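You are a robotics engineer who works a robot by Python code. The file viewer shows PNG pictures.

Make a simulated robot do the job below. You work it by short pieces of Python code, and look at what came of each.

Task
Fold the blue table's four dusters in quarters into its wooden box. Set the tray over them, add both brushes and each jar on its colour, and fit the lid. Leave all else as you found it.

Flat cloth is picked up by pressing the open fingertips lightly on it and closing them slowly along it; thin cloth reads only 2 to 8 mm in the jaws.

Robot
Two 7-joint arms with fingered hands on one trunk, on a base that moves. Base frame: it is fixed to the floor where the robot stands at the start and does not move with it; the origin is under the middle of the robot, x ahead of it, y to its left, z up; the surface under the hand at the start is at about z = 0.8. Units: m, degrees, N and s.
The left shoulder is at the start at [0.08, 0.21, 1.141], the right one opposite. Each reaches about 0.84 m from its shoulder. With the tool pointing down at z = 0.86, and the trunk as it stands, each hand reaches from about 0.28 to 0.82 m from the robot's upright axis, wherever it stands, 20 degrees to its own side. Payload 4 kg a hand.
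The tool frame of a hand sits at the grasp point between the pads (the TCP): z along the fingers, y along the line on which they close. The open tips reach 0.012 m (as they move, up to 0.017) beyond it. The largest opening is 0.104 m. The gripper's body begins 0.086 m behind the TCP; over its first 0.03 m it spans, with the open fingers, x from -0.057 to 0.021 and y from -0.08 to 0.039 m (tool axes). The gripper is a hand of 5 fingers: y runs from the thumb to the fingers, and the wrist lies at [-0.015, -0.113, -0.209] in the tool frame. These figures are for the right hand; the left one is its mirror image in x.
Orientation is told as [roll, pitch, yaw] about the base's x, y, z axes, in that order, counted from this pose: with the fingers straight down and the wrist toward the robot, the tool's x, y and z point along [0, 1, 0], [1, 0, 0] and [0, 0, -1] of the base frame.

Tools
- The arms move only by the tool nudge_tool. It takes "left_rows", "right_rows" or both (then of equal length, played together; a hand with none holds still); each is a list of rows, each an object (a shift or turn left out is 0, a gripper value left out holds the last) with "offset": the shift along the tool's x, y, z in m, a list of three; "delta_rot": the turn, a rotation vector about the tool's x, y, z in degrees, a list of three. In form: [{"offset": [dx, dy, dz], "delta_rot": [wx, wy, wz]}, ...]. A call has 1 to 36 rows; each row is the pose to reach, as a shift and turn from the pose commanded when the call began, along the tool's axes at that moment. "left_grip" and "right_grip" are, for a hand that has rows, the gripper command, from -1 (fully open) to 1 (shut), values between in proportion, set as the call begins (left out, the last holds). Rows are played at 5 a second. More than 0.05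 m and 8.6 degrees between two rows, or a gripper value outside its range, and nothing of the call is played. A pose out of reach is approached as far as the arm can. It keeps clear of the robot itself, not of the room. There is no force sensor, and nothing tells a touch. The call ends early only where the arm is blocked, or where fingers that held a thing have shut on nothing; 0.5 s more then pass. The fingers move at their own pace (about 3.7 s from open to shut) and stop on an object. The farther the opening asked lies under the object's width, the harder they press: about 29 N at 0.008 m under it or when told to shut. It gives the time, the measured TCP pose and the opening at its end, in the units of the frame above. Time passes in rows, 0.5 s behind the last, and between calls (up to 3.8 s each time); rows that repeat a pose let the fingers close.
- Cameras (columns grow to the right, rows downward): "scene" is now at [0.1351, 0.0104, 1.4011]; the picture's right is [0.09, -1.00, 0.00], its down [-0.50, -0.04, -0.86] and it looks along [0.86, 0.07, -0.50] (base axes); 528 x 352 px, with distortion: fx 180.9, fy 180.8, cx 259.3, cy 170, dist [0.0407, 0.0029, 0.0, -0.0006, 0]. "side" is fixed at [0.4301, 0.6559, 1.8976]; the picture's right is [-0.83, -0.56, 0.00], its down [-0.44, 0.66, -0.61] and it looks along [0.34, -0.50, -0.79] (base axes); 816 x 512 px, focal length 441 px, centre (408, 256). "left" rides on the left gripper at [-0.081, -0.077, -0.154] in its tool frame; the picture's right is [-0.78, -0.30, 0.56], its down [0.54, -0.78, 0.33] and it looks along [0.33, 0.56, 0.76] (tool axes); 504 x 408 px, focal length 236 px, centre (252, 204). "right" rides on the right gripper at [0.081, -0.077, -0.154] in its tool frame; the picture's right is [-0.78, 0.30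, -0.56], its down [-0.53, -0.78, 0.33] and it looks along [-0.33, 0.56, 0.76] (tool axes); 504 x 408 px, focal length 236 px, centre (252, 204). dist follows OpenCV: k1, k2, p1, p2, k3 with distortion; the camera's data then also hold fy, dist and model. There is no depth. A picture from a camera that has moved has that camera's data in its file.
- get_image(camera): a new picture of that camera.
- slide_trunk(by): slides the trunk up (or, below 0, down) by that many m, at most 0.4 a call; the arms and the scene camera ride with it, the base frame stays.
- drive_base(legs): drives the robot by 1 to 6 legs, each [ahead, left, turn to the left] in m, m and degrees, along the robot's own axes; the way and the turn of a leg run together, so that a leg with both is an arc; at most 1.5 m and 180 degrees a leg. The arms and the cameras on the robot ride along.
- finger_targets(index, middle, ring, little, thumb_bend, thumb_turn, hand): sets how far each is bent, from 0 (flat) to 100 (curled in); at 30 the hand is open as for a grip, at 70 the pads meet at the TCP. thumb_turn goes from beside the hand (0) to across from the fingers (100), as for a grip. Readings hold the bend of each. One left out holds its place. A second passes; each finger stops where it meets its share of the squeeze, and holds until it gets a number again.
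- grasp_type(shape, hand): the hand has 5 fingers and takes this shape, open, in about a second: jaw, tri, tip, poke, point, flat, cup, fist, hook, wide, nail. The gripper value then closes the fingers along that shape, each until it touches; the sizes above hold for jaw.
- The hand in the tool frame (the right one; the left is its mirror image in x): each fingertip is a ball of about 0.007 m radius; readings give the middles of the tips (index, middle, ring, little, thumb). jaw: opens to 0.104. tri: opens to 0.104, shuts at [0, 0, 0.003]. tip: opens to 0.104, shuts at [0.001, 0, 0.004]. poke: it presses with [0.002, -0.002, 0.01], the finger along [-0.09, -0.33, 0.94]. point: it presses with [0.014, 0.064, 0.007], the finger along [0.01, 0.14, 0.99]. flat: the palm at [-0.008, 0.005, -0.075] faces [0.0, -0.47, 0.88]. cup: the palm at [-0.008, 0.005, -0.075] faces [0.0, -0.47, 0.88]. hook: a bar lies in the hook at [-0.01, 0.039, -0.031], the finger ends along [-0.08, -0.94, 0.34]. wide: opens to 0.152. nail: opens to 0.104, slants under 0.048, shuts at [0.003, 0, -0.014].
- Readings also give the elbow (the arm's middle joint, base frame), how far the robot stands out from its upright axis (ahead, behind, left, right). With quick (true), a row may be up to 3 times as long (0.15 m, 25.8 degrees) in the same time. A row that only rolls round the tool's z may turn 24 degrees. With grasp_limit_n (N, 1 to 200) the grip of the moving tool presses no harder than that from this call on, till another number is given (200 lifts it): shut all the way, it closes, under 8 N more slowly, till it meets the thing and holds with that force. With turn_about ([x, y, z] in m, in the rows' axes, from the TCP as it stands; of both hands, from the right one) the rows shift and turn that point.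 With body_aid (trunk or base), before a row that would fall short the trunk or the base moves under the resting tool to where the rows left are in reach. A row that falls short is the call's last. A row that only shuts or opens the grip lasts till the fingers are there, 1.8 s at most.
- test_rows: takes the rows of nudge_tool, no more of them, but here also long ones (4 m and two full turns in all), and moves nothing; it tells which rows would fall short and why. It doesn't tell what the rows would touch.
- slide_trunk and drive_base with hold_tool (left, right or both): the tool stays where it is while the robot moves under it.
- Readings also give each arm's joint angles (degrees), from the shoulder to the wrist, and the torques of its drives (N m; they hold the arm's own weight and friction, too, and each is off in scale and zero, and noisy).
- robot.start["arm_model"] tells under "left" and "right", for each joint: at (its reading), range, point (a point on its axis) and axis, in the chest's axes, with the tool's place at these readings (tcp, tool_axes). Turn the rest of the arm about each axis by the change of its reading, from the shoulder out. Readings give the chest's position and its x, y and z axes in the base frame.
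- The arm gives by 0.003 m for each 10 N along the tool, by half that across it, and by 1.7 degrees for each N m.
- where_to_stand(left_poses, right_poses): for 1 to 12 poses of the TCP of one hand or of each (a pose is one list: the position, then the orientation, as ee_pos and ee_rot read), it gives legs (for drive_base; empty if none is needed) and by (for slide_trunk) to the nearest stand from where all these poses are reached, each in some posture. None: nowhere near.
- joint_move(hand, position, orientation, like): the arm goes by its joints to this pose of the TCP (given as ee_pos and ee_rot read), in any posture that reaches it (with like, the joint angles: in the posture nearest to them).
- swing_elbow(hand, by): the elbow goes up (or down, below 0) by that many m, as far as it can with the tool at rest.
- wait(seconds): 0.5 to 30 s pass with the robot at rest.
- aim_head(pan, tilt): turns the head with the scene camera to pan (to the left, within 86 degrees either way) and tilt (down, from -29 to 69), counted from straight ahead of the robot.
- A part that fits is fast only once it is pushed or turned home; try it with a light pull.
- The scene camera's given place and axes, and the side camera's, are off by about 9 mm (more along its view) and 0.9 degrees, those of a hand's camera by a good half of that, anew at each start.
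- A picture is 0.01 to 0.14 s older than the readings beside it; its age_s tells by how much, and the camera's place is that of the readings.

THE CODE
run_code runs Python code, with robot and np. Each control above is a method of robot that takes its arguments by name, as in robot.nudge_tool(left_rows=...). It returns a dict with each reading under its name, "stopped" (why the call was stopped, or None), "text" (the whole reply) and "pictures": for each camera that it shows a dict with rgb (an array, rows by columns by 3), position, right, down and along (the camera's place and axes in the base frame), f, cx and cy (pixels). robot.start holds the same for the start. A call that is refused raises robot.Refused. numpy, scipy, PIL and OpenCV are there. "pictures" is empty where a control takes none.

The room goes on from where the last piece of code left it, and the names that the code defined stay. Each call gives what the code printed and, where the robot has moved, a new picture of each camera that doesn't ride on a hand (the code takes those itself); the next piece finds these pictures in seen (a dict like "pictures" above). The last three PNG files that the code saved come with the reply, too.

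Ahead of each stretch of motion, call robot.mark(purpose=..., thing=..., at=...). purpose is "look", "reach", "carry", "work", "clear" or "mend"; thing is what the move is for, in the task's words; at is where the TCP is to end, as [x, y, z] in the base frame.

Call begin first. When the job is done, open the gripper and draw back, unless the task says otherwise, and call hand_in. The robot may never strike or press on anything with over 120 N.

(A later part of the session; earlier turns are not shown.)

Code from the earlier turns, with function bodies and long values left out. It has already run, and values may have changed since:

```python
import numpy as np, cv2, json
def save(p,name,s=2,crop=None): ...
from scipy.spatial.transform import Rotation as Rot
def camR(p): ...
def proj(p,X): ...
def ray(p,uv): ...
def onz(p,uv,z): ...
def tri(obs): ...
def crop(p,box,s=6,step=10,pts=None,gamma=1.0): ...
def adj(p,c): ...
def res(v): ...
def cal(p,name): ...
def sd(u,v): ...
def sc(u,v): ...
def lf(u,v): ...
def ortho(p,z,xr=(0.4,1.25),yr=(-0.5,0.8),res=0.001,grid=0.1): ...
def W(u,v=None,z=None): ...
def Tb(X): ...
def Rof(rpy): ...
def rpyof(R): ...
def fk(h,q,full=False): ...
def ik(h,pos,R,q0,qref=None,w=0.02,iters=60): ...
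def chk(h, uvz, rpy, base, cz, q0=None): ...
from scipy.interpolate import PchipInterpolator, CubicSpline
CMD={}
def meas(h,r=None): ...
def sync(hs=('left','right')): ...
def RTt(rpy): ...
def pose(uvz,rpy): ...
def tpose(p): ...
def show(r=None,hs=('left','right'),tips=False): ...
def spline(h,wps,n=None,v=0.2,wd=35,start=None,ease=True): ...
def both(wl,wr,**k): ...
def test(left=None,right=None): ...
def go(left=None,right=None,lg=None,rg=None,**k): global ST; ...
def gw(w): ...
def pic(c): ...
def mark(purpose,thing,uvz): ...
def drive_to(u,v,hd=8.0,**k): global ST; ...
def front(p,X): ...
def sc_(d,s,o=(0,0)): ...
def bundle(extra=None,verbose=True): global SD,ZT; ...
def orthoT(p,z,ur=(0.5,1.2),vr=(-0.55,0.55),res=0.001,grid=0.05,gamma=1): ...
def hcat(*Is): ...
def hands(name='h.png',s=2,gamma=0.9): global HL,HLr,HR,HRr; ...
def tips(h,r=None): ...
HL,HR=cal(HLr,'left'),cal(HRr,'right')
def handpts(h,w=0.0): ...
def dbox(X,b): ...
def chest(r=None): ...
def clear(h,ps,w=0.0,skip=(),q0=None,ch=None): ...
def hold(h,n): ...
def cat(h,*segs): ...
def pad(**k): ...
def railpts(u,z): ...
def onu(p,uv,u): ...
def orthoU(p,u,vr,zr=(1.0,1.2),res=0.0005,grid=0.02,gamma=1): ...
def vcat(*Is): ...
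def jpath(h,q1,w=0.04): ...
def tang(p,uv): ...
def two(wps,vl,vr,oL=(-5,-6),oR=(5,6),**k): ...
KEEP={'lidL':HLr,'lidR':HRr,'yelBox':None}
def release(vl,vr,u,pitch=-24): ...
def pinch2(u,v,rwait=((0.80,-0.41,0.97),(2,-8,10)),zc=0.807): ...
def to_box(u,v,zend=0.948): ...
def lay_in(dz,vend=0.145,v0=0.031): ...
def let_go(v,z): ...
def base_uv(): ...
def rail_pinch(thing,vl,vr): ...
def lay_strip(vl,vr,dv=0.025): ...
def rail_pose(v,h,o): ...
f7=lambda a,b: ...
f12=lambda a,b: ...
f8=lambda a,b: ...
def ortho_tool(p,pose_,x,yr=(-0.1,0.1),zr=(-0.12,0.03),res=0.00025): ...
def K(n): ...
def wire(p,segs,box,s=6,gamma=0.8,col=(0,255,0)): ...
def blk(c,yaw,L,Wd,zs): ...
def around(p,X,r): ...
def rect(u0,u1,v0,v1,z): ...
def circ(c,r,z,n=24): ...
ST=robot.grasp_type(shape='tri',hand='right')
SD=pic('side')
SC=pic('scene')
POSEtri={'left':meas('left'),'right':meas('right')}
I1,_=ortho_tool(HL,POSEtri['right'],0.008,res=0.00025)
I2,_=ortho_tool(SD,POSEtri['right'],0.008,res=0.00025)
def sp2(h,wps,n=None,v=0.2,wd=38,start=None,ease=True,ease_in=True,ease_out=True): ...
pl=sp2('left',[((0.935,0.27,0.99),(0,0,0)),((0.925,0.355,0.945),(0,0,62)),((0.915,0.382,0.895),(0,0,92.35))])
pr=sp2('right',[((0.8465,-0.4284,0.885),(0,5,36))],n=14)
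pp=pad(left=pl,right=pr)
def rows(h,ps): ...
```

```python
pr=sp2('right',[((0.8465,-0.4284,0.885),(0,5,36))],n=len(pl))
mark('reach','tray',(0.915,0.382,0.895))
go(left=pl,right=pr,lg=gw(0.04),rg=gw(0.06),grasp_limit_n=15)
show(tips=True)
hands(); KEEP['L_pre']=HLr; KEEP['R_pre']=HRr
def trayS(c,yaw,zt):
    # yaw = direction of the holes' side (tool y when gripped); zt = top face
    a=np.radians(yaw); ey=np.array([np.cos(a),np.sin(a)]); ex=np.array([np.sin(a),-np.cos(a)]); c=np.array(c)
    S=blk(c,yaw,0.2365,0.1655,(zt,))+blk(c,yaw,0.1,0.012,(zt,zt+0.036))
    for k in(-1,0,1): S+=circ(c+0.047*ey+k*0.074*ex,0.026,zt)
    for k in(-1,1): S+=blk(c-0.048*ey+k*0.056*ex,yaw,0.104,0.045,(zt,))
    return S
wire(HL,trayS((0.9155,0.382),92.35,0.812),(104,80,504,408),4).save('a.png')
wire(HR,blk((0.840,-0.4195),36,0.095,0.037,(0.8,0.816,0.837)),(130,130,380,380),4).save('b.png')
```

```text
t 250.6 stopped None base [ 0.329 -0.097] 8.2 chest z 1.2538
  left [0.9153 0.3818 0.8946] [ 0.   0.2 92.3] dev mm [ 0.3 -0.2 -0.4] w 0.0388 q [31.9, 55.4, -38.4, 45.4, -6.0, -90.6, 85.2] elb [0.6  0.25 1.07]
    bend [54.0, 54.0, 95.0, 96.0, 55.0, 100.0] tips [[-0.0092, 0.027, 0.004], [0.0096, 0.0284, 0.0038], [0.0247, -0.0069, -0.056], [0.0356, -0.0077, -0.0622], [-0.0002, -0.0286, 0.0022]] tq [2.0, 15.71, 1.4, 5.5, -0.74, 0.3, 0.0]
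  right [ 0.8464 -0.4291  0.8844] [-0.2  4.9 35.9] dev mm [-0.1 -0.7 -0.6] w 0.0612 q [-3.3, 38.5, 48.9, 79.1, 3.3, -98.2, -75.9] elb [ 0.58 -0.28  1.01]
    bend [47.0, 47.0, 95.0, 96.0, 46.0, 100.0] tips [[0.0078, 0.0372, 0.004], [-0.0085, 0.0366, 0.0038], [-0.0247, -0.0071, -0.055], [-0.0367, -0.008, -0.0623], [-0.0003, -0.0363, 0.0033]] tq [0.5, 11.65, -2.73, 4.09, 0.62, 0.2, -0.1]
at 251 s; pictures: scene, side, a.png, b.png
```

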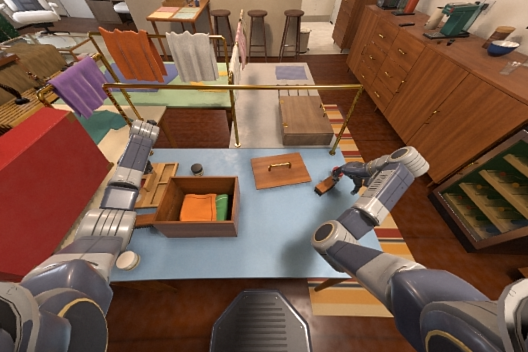

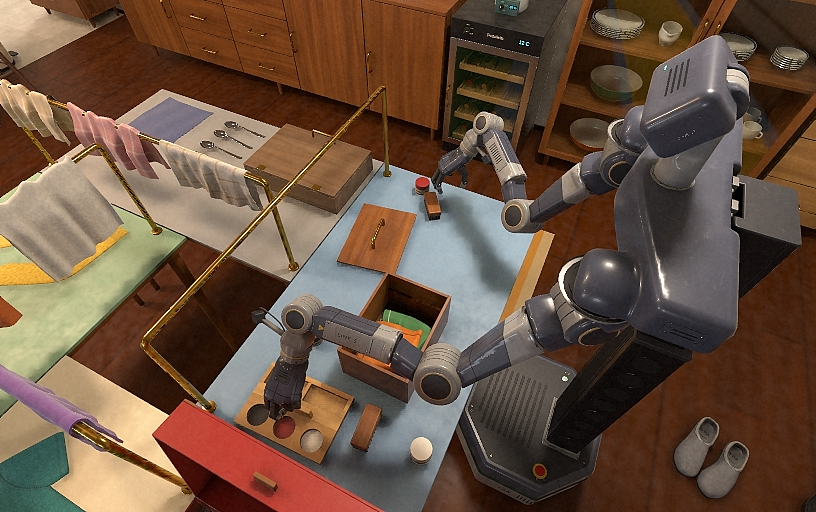

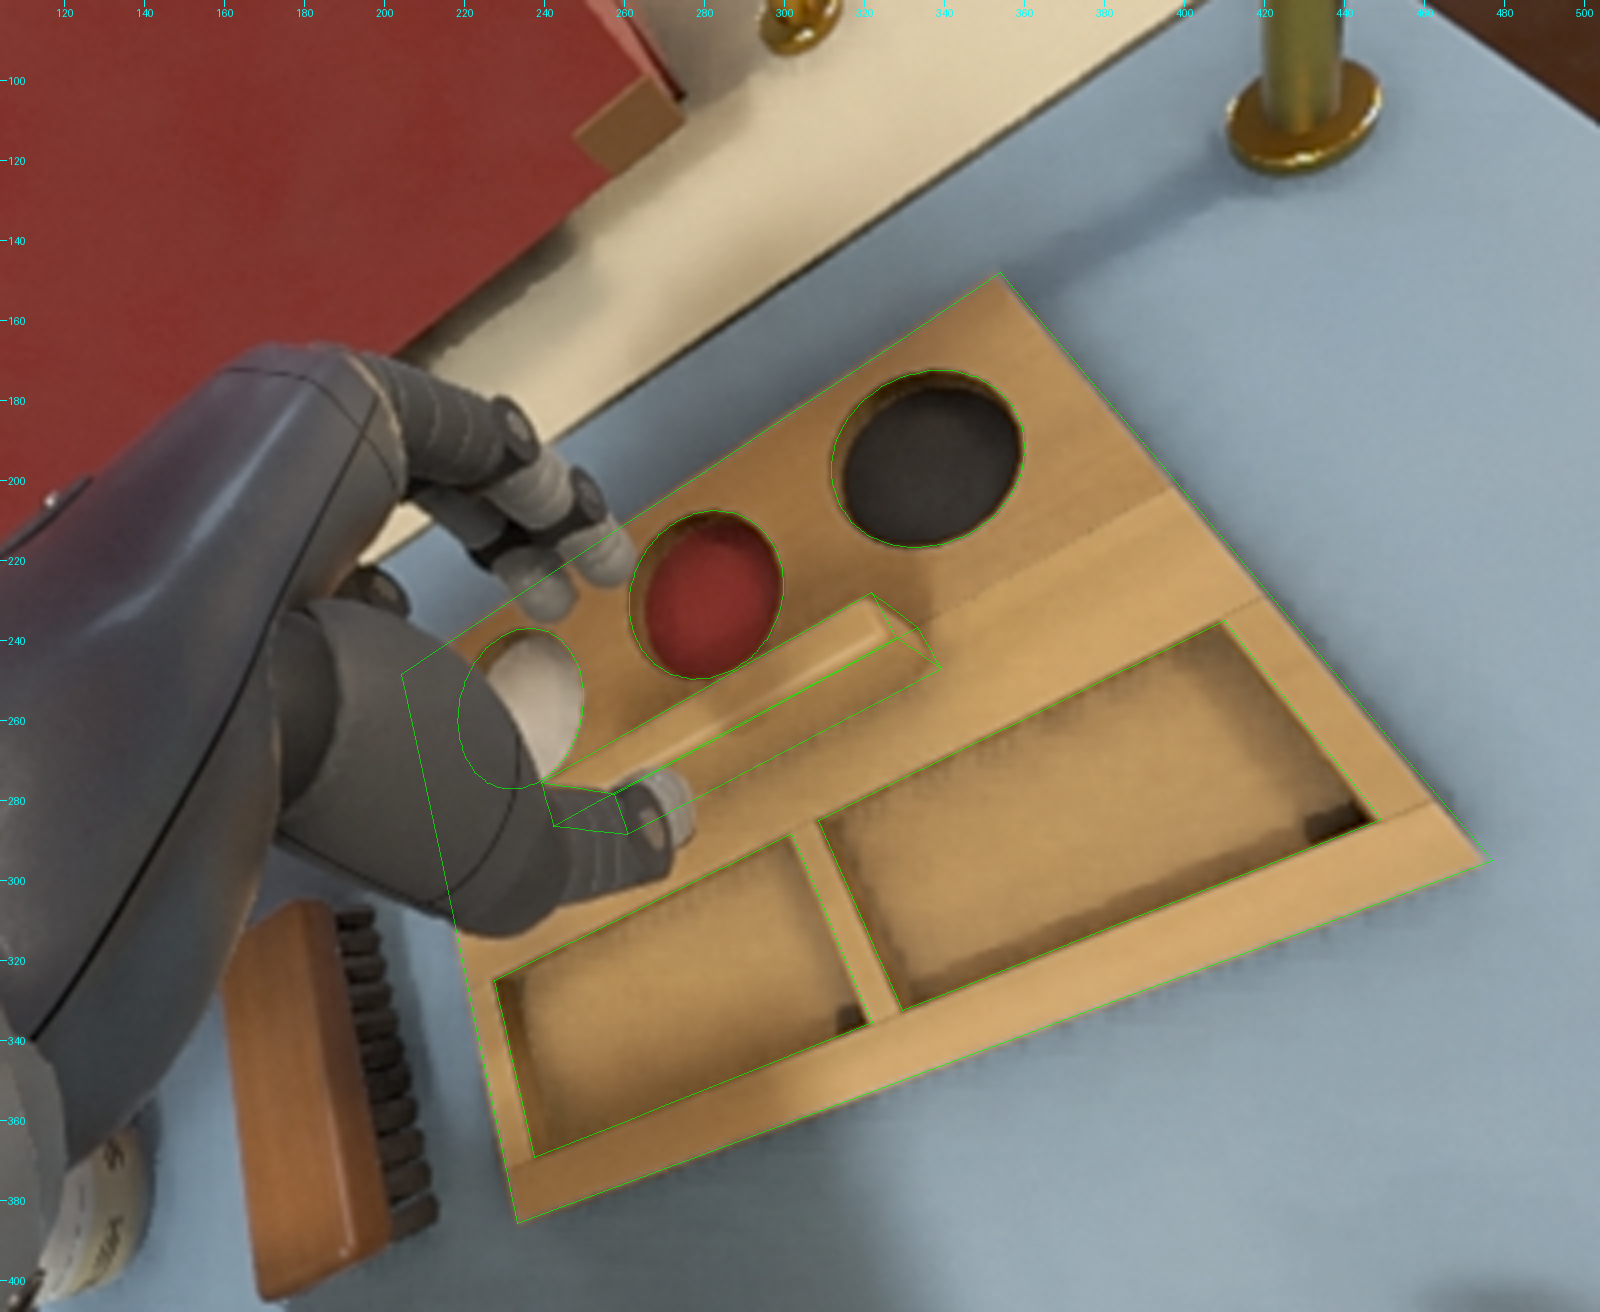

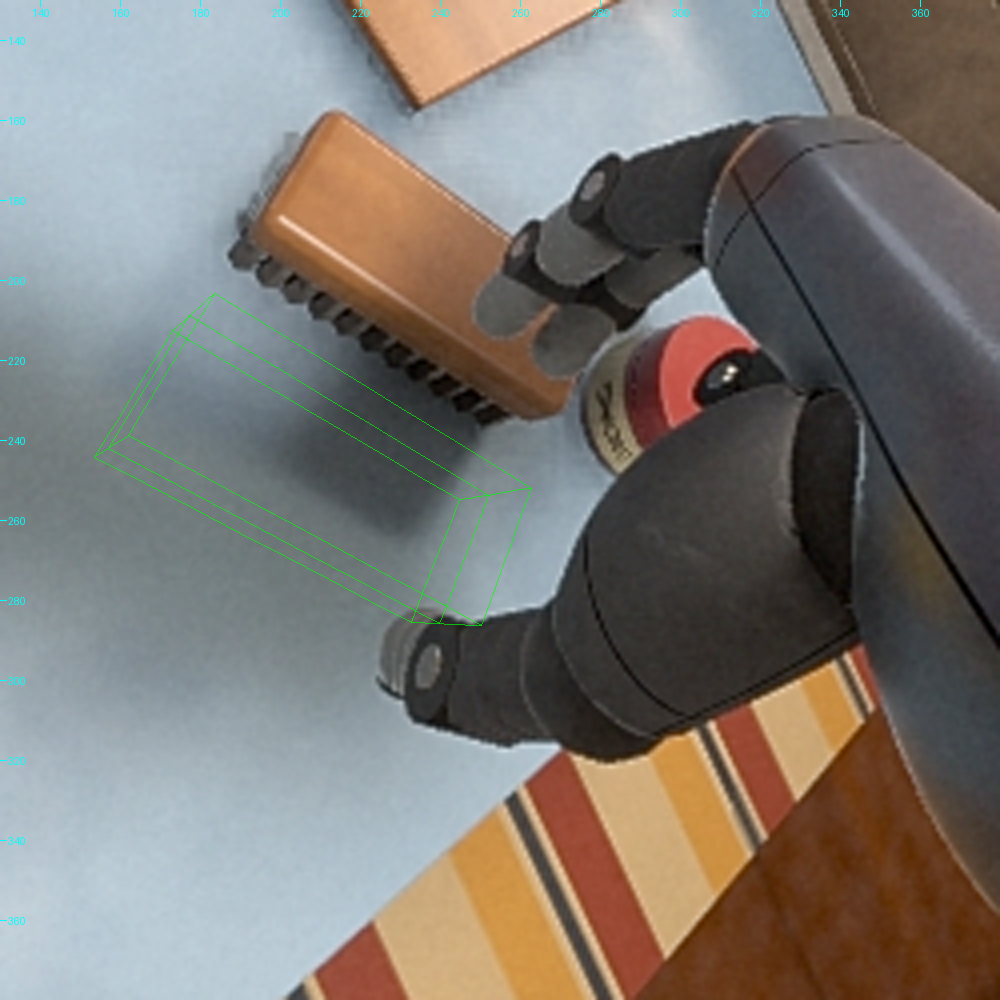

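```python
SD=cal(seen['side'],'side'); SC=cal(seen['scene'],'scene')
print(ST['text'][:300])
ims=[orthoT(p,0.837,(0.80,1.0),(-0.50,-0.30),0.00033,0.02,0.8) for p in (HR,SD,SC)]
hcat(*ims).save('a.png')
```

```text
t: 250.6
left_ee_pos: [0.8533, 0.5055, 0.8946]
left_ee_rot: [0.0, 0.2, 100.3]
left_gripper_width: 0.0388
left_shape: tri
left_bend: [54.0, 54.0, 95.0, 96.0, 55.0, 100.0]
left_fingertips: [[-0.0092, 0.027, 0.004], [0.0096, 0.0284, 0.0038], [0.0247, -0.0069, -0.056], [0.0356, -0.0077, -0.0622], [-0.00
at 251 s; pictures: a.png
```

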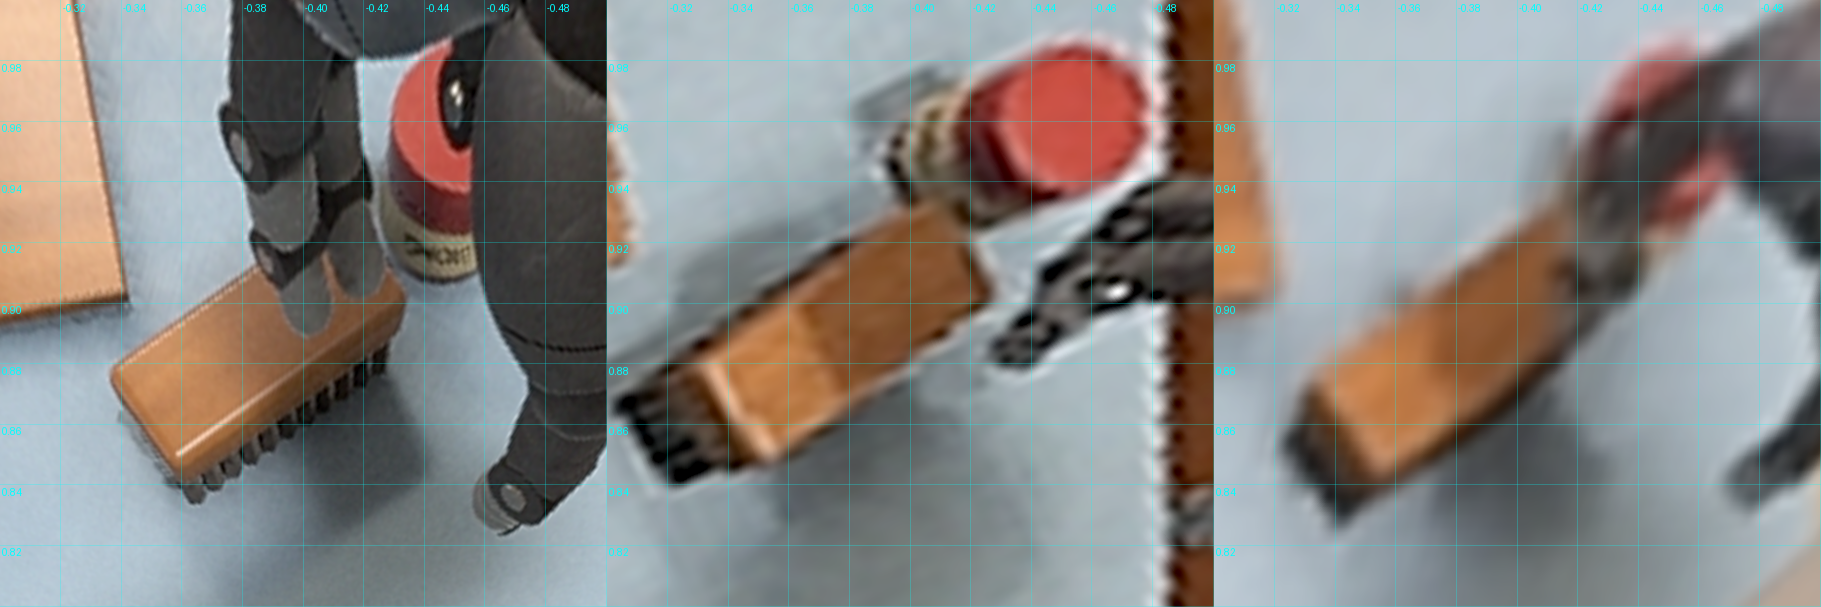

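```python
wire(HR,blk((0.890,-0.385),36,0.095,0.037,(0.8,0.816,0.837))+circ((0.961,-0.452),0.023,0.838)+circ((0.961,-0.452),0.023,0.8),(160,130,360,280),5).save('c.png')
pr=sp2('right',[((0.888,-0.400,0.872),(0,5,36)),((0.8965,-0.394,0.830),(0,5,36))],n=9)
pl=sp2('left',[((0.9155,0.384,0.838),(0,0,92.35))],n=9)
for p in pr: print(tpose(p)[0].round(3))
mark('reach','tray',(0.9155,0.384,0.838))
go(left=pl,right=pr)
show(tips=True)
hands(); KEEP['L_g0']=HLr; KEEP['R_g0']=HRr
wire(HL,trayS((0.9155,0.382),92.35,0.812),(104,80,504,408),3).save('a.png')
wire(HR,blk((0.890,-0.385),36,0.095,0.037,(0.8,0.816,0.837)),(130,130,380,380),4).save('b.png')
```

```text
[ 0.853 -0.424  0.885]
[ 0.863 -0.417  0.884]
[ 0.874 -0.409  0.881]
[ 0.883 -0.403  0.876]
[ 0.889 -0.399  0.871]
[ 0.893 -0.397  0.861]
[ 0.895 -0.395  0.848]
[ 0.896 -0.394  0.837]
[ 0.896 -0.394  0.83 ]
t 252.8 stopped None base [ 0.329 -0.097] 8.2 chest z 1.254
  left [0.9161 0.3835 0.8375] [ 0.1  0.2 92.3] dev mm [ 0.6 -0.5 -0.5] w 0.0388 q [29.6, 53.6, -38.2, 36.3, -7.1, -81.6, 89.0] elb [0.6  0.24 1.06]
    bend [54.0, 54.0, 95.0, 96.0, 55.0, 100.0] tips [[-0.0092, 0.027, 0.004], [0.0096, 0.0284, 0.0038], [0.0247, -0.0069, -0.056], [0.0356, -0.0077, -0.0622], [-0.0002, -0.0286, 0.0022]] tq [2.12, 15.83, 0.68, 5.99, -0.74, 0.18, 0.08]
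  right [ 0.8961 -0.3952  0.8294] [-0.1  5.1 35.9] dev mm [-0.4 -1.2 -0.6] w 0.0612 q [-5.2, 40.4, 48.3, 63.7, 1.7, -83.2, -73.8] elb [ 0.59 -0.28  1.02]
    bend [47.0, 47.0, 95.0, 96.0, 46.0, 100.0] tips [[0.0078, 0.0372, 0.004], [-0.0085, 0.0366, 0.0038], [-0.0247, -0.0071, -0.055], [-0.0367, -0.008, -0.0623], [-0.0003, -0.0363, 0.0033]] tq [-0.08, 12.75, -2.76, 4.36, 0.58, 0.23, -0.03]
at 253 s; pictures: scene, side, c.png, a.png, b.png
```

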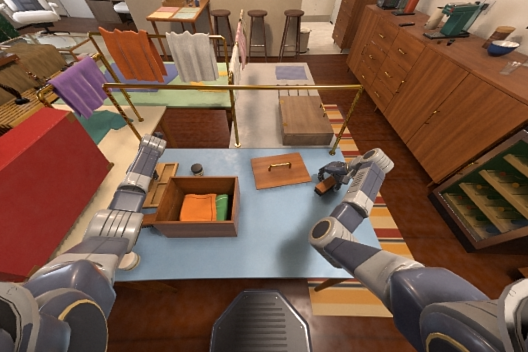

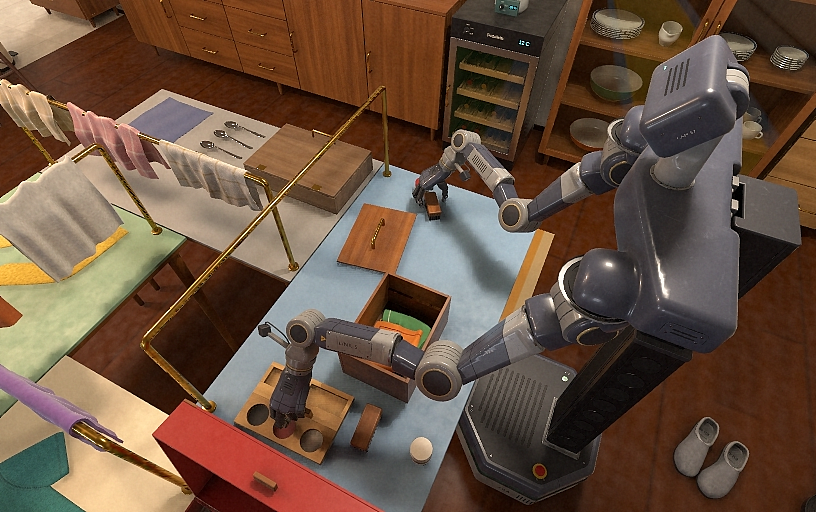

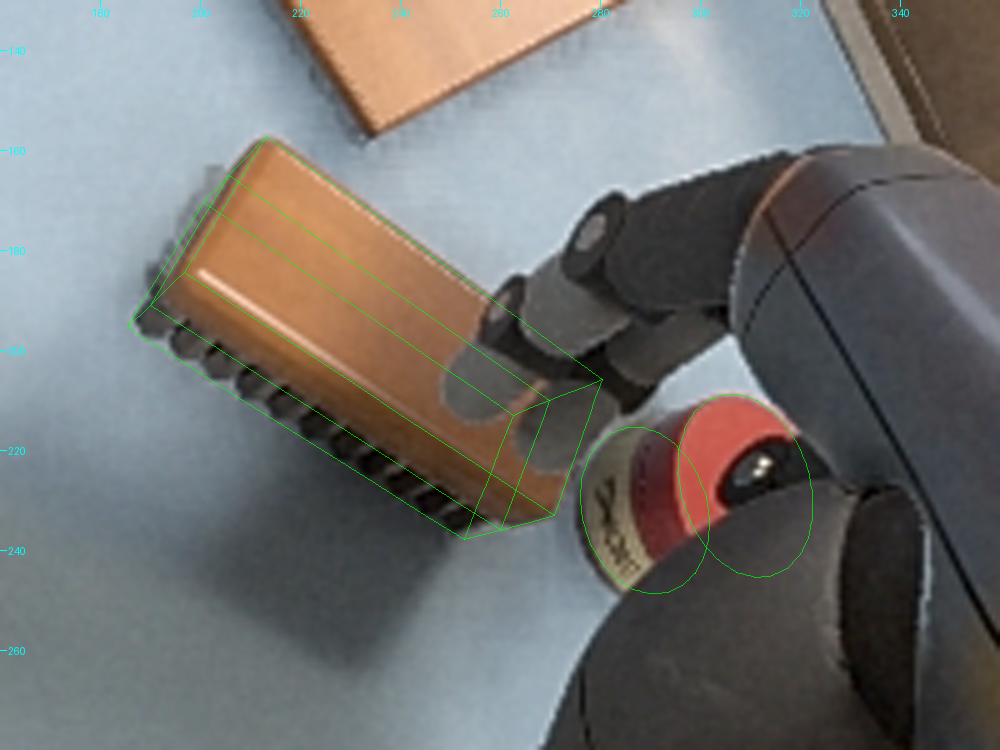

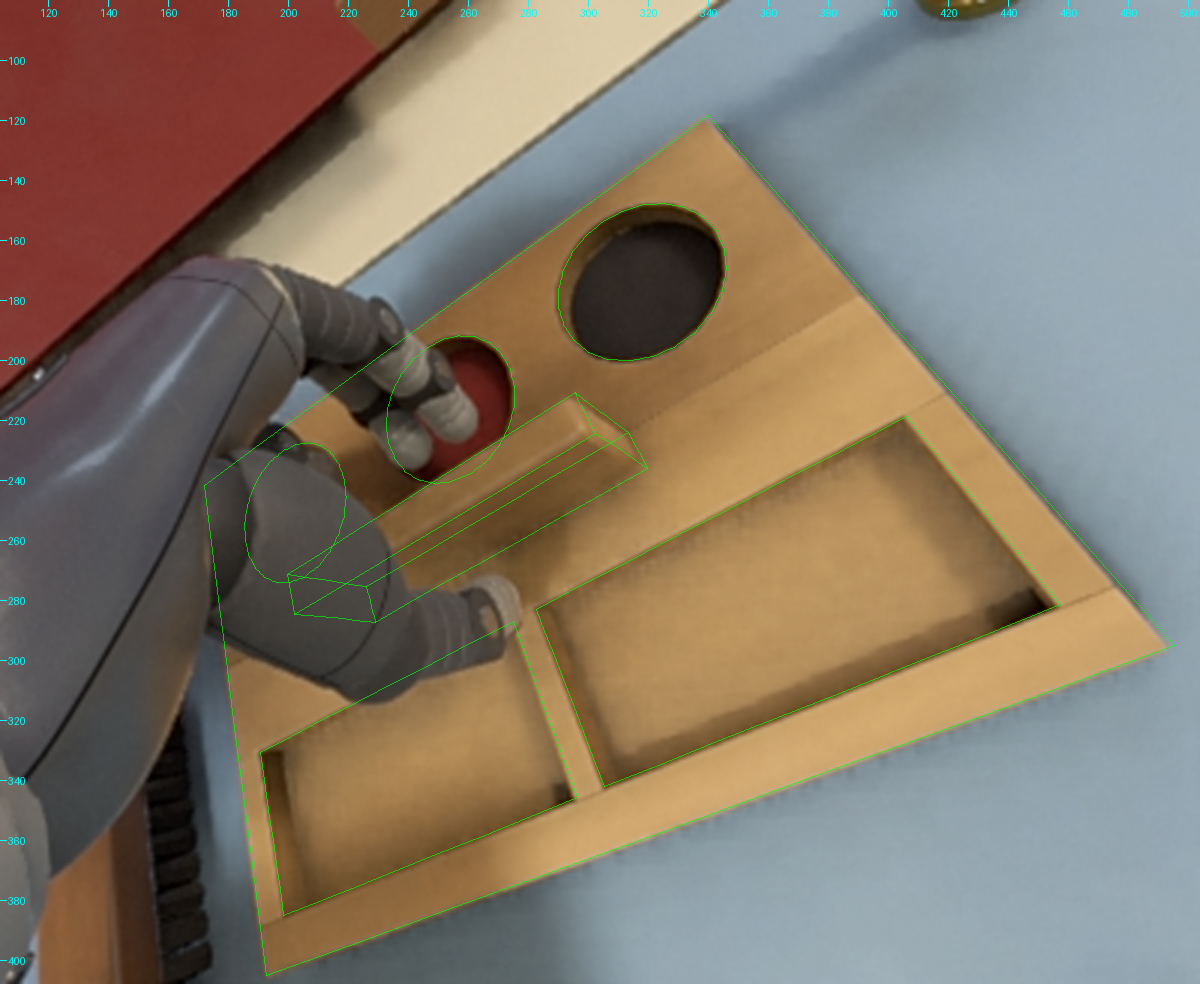

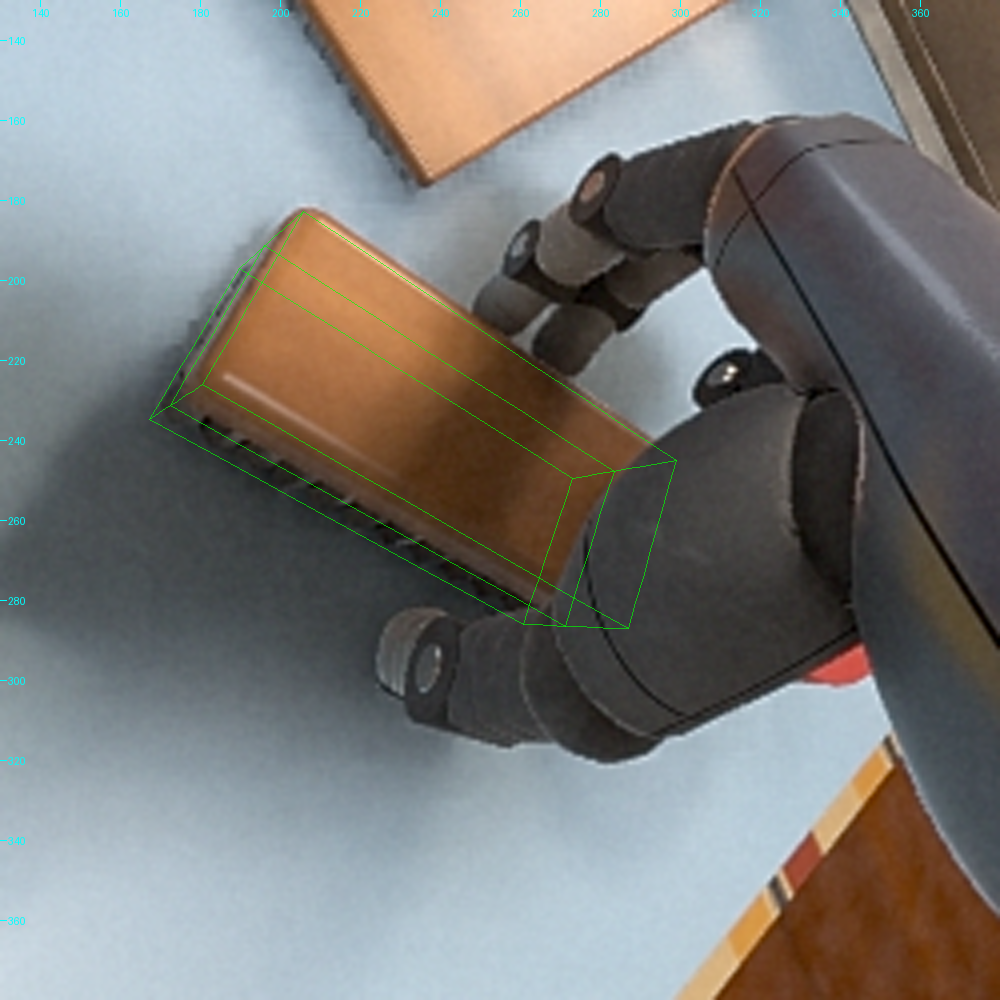

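```python
mark('reach','tray',(0.9155,0.384,0.838))
go(left=hold('left',1),right=hold('right',1),lg=1,rg=1,grasp_limit_n=15)
show(tips=True)
hands(); KEEP['L_g1']=HLr; KEEP['R_g1']=HRr
wire(HL,trayS((0.9155,0.382),92.35,0.812),(104,80,504,408),3).save('a.png')
wire(HR,blk((0.890,-0.385),36,0.095,0.037,(0.8,0.816,0.837)),(130,130,380,380),4).save('b.png')
```

```text
t 255.1 stopped None base [ 0.329 -0.097] 8.2 chest z 1.254
  left [0.9163 0.3836 0.8377] [ 0.   0.1 92.3] dev mm [ 0.8 -0.4 -0.3] w 0.0035 q [29.6, 53.6, -38.2, 36.3, -7.1, -81.6, 89.1] elb [0.6  0.24 1.06]
    bend [69.0, 70.0, 99.0, 99.0, 66.0, 100.0] tips [[-0.0095, 0.0069, 0.0038], [0.0091, 0.007, 0.0042], [0.0256, -0.007, -0.0612], [0.0356, -0.0069, -0.0657], [0.0003, -0.0156, 0.003]] tq [1.72, 15.63, 0.74, 5.61, -0.69, 0.11, 0.05]
  right [ 0.8964 -0.395   0.8298] [-0.1  5.  35.9] dev mm [-0.1 -1.  -0.2] w 0.0343 q [-5.3, 40.4, 48.3, 63.8, 1.7, -83.2, -73.8] elb [ 0.59 -0.28  1.02]
    bend [57.0, 57.0, 100.0, 100.0, 55.0, 100.0] tips [[0.0101, 0.0244, 0.0043], [-0.0092, 0.0236, 0.0042], [-0.0254, -0.0073, -0.0625], [-0.0372, -0.0058, -0.068], [-0.0001, -0.0276, 0.0032]] tq [0.17, 12.49, -2.64, 4.61, 0.6, 0.16, -0.07]
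at 255 s; pictures: scene, side, a.png, b.png
```

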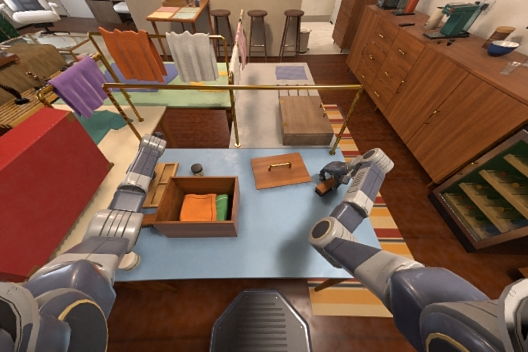

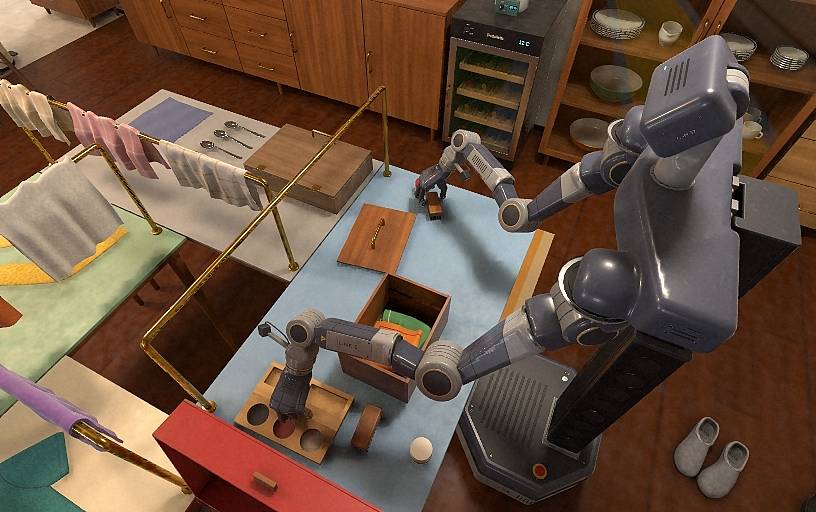

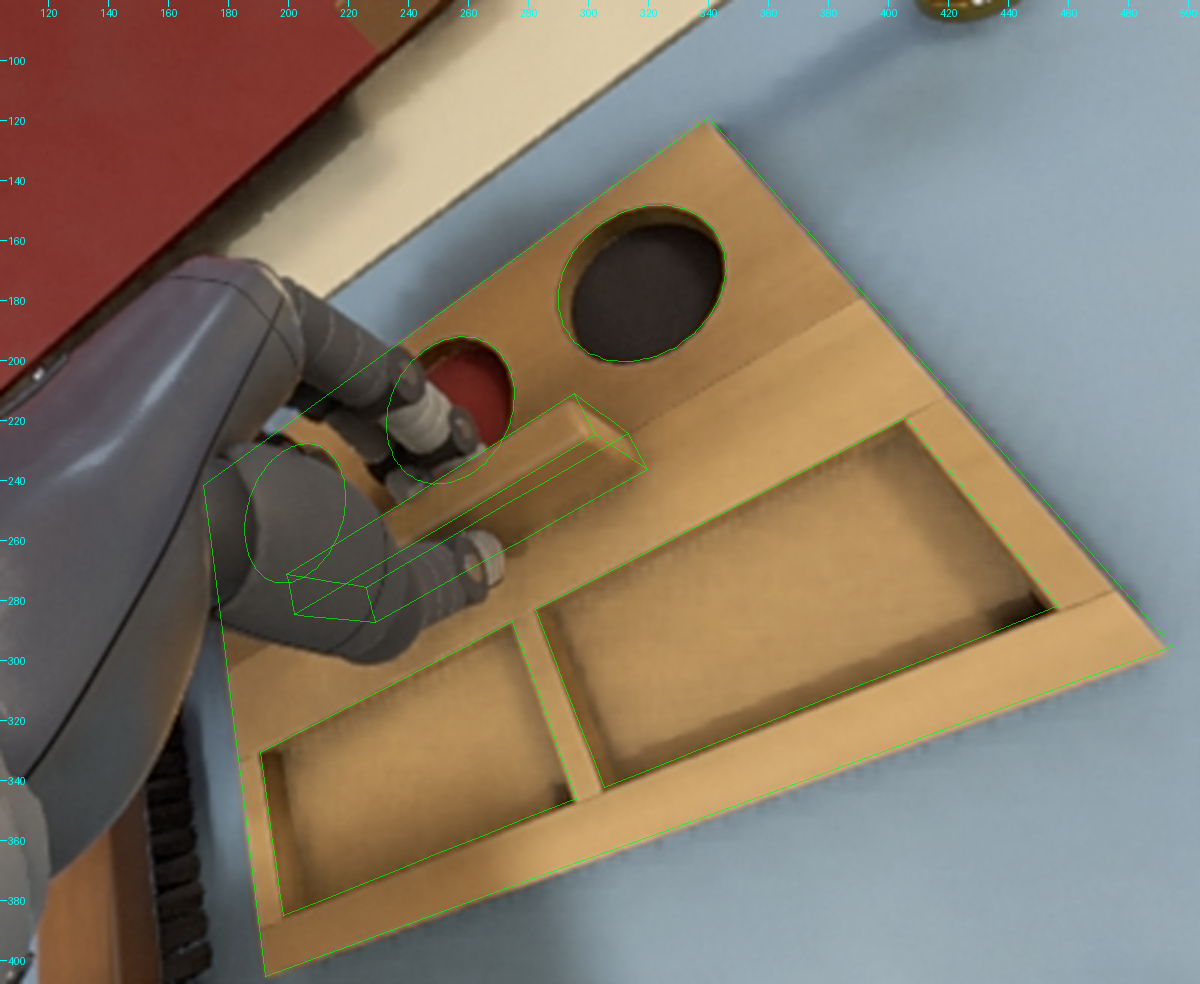

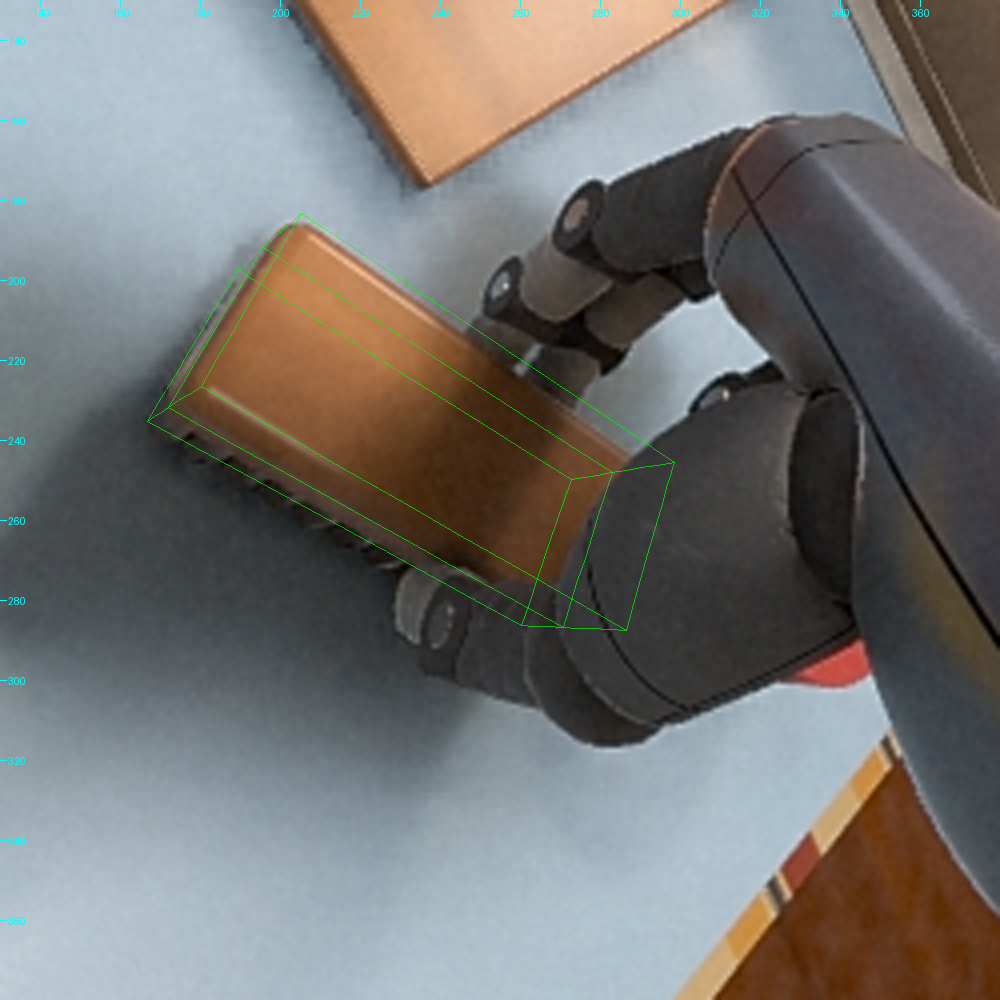

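```python
TQ0=np.array(ST['left_joint torques'])
pl=sp2('left',[((0.9155,0.384,0.878),(0,0,92.35))],n=5)
pr=sp2('right',[((0.8935,-0.392,0.872),(0,5,36))],n=5)
mark('carry','tray',(0.7715,0.118,0.904))
go(left=pl,right=pr)
show(tips=True)
hands(); KEEP['L_g2']=HLr; KEEP['R_g2']=HRr
def moveS(S,p_from,p_to):
    # segments in the table frame, riding with the tool from one pose to another
    R=p_to[1]@p_from[1].T
    return [tuple(Tb(R@(W(x)-p_from[0])+p_to[0]) for x in s) for s in S]
PG_L=pose((0.9163,0.3836,0.8377),(0,0.1,92.3)); PG_R=pose((0.8964,-0.395,0.8298),(-0.1,5,35.9))
TRAY0=trayS((0.9155,0.3815),92.35,0.812); BR0=blk((0.8875,-0.387),36,0.095,0.037,(0.8,0.816,0.837))
wire(HL,moveS(TRAY0,PG_L,meas('left')),(104,80,504,408),3).save('a.png')
wire(HR,moveS(BR0,PG_R,meas('right')),(130,130,380,380),4).save('b.png')
```

```text
t 256.6 stopped None base [ 0.329 -0.097] 8.2 chest z 1.2534
  left [0.9153 0.3838 0.8773] [ 0.1  0.2 92.3] dev mm [-0.2 -0.2 -0.7] w 0.0038 q [32.0, 54.9, -39.8, 43.2, -5.2, -88.1, 86.6] elb [0.6  0.25 1.07]
    bend [69.0, 70.0, 100.0, 100.0, 65.0, 100.0] tips [[-0.0095, 0.0069, 0.0038], [0.0091, 0.007, 0.0042], [0.0251, -0.0043, -0.066], [0.0371, -0.0056, -0.0714], [-0.0002, -0.0142, 0.0031]] tq [1.61, 18.15, 1.28, 6.54, -1.11, 0.17, 0.15]
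  right [ 0.8934 -0.3929  0.8721] [-0.1  5.1 35.9] dev mm [-0.1 -0.9  0.1] w 0.0343 q [-6.2, 42.1, 47.0, 70.1, 0.8, -90.2, -71.2] elb [ 0.6  -0.27  1.02]
    bend [56.0, 57.0, 100.0, 100.0, 55.0, 100.0] tips [[0.0101, 0.0244, 0.0043], [-0.0092, 0.0236, 0.0042], [-0.0252, -0.0037, -0.0664], [-0.0377, -0.0049, -0.0711], [-0.0001, -0.0276, 0.0032]] tq [0.67, 12.82, -3.04, 4.32, 0.53, 0.12, -0.02]
at 257 s; pictures: scene, side, a.png, b.png
```

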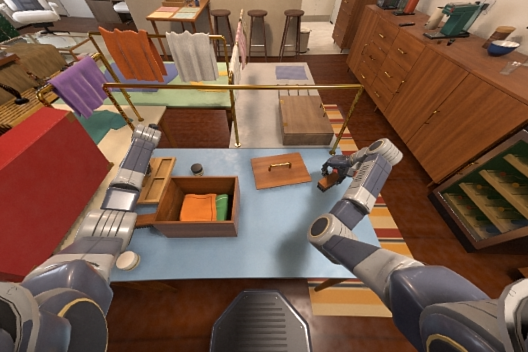

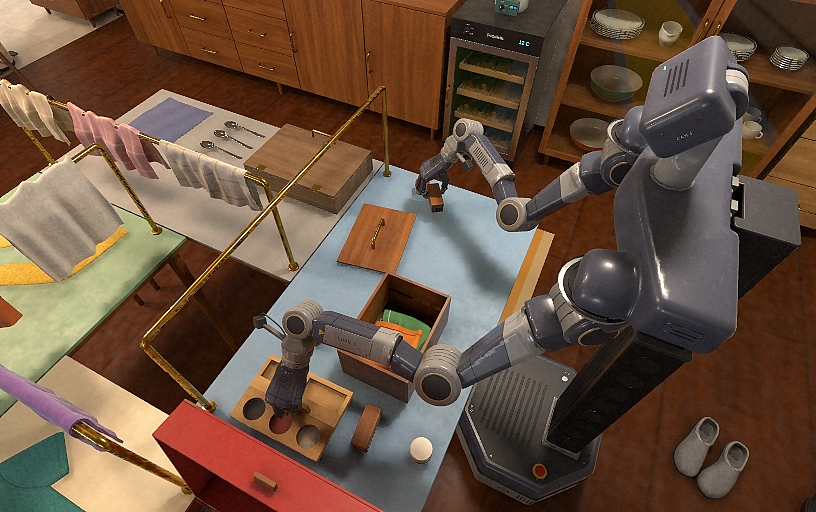

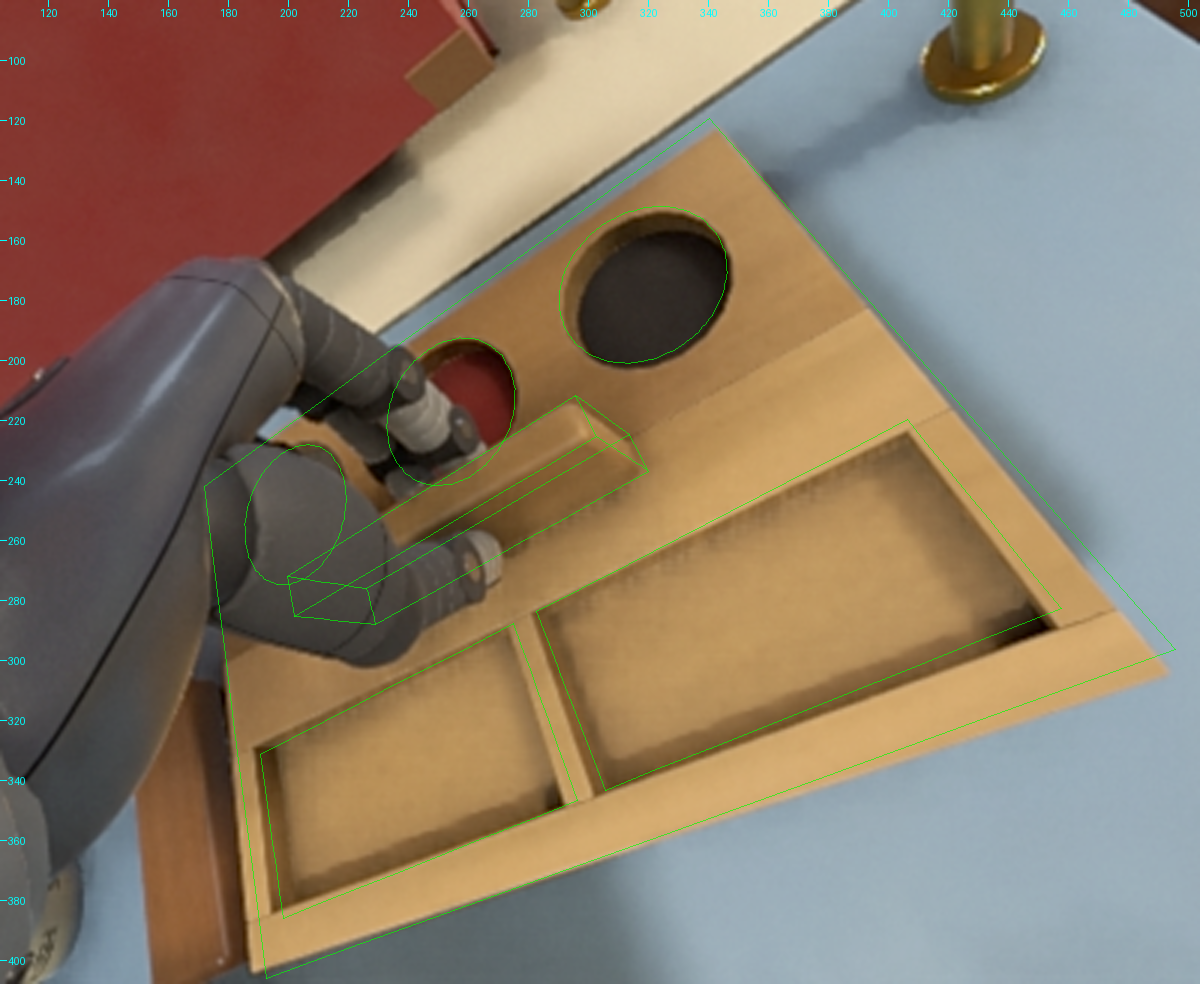

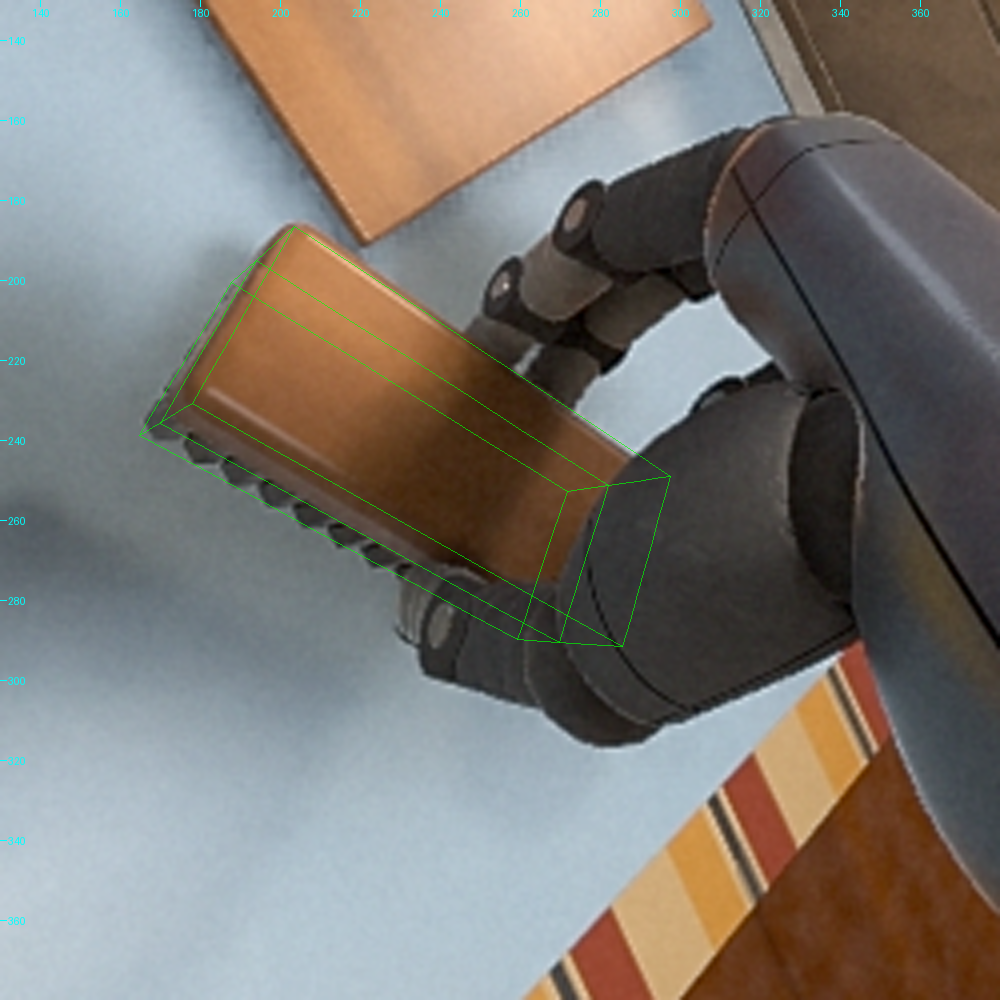

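```python
from scipy.optimize import least_squares
from scipy.ndimage import map_coordinates, gaussian_filter
def handmask(h):
    m=np.zeros((408,504),np.uint8)
    if h=='left': poly=[(0,255),(150,155),(200,158),(255,195),(280,235),(282,295),(245,318),(172,300),(160,408),(0,408)]
    else: poly=[(504,255),(354,150),(300,152),(245,190),(218,235),(215,300),(250,330),(332,310),(344,408),(504,408)]
    cv2.fillPoly(m,[np.array(poly,np.int32)],1); return m>0
def edgefit(views,S,cen,free=(0,1,2,3,4,5),rng=(6,4,2.5,2),step=0.004,x0=None,minG=2.0,verbose=True):
    """views: [(picture,mask or None,segment indices or None)]; S in table frame; returns twist about cen (mm shift, deg) in table frame"""
    cen=np.array(cen); x=np.zeros(6) if x0 is None else np.array(x0,float)
    def T(X,x): return Rot.from_rotvec(np.radians(x[3:])).apply(X-cen)+cen+x[:3]/1000
    data=[]
    for p,mask,idx in views:
        Pn=[];Dn=[]
        for i,(a,b) in enumerate(S):
            if idx is not None and i not in idx: continue
            a=np.array(a);b=np.array(b);L=np.linalg.norm(b-a); n=max(1,int(L/step))
            for t in ((np.arange(n)+0.5)/n if L<0.02 else np.linspace(0.004/L,1-0.004/L,n)): Pn.append(a+(b-a)*t); Dn.append((b-a)/L)
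        im=gaussian_filter(p['rgb'].astype(float),(0.6,0.6,0))
        data.append((p,mask,np.array(Pn),np.array(Dn),im))
    for R_ in rng:
        obs=[]
        for p,mask,Pn,Dn,im in data:
            uv=proj(p,W(T(Pn,x))); d=proj(p,W(T(Pn+Dn*0.001,x)))-uv; d/=np.linalg.norm(d,axis=1)[:,None]; nr=np.c_[-d[:,1],d[:,0]]
            H_,W_=im.shape[:2]; ok=(uv[:,0]>R_+3)&(uv[:,0]<W_-R_-3)&(uv[:,1]>R_+3)&(uv[:,1]<H_-R_-3)
            if mask is not None: ok&=~mask[np.clip(uv[:,1].astype(int),0,H_-1),np.clip(uv[:,0].astype(int),0,W_-1)]
            ts=np.arange(-R_-0.5,R_+0.51,0.125)
            Q=uv[:,None,:]+nr[:,None,:]*ts[None,:,None]-0.5
            v=np.stack([map_coordinates(im[...,c],[Q[...,1],Q[...,0]],order=3,mode='nearest') for c in range(3)],-1)
            g=np.linalg.norm(v[:,8:]-v[:,:-8],axis=2); k=g.argmax(1); tt=ts[4:-4][k]
            ok&=(g.max(1)>minG*3)&(k>0)&(k<g.shape[1]-1)
            obs.append((p,Pn[ok],(uv+nr*tt[:,None])[ok],nr[ok]))
        def res(y):
            xx=x.copy(); xx[list(free)]=y
            return np.concatenate([((proj(p,W(T(Pn,xx)))-q)*nr).sum(1) for p,Pn,q,nr in obs if len(Pn)])
        sol=least_squares(res,x[list(free)],loss='cauchy',f_scale=0.5); x[list(free)]=sol.x
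    r=sol.fun
    if verbose: print('fit',x.round(2),'n',len(r),'med',np.median(np.abs(r)).round(2),'sd',(np.sqrt(np.diag(np.linalg.pinv(sol.jac.T@sol.jac)))*0.5).round(2))
    return x,[tuple(T(np.array(s),x)) for s in S]
def trayE(c,yaw,zt):
    S=trayS(c,yaw,zt); return S[:4]+[s for s in S[20:] if np.linalg.norm(s[0]-s[1])>1e-6]
TE=trayE((0.9155,0.382),92.35,0.812); print(len(TE))
ML,MR=handmask('left'),handmask('right')
m=ML.copy(); cv2.fillPoly(m.view(np.uint8),[np.array([(230,225),(297,205),(325,235),(230,295)],np.int32)],1)
MLT=m
for n in('L_pre','L_g0','L_g1'): x,_=edgefit([(cal(KEEP[n],'left'),MLT,None)],TE,(0.9155,0.382,0.812))
x1,_=edgefit([(cal(KEEP['L_g1'],'left'),MLT,None)],TE,(0.9155,0.382,0.812),verbose=False)
S2=moveS(TE,PG_L,meas('left')); c2=np.mean([s[0] for s in S2[:4]],0)
x2,S2f=edgefit([(HL,MLT,None)],S2,c2,rng=(8,6,4,2.5,2))
print(c2,x2-x1)
wire(HL,S2f,(104,80,504,408),3).save('a.png')
```

```text
84
fit [-0.8  -0.24  0.4   0.53 -0.04  0.09] n 315 med 0.13 sd [0.06 0.05 0.13 0.17 0.14 0.04]
fit [-0.78 -0.43  0.2   0.48 -0.01  0.06] n 307 med 0.24 sd [0.05 0.04 0.09 0.11 0.09 0.03]
fit [-0.76 -0.77  0.15  0.5  -0.    0.  ] n 309 med 0.25 sd [0.05 0.04 0.09 0.11 0.09 0.03]
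fit [-1.03 -0.94  0.13 -1.18  0.23 -1.31] n 310 med 0.13 sd [0.05 0.04 0.09 0.11 0.08 0.03]
[0.91448599 0.38219978 0.85160432] [-0.27087048 -0.17083655 -0.01998012 -1.68381163  0.22992626 -1.31385709]
at 257 s; pictures: a.png
```

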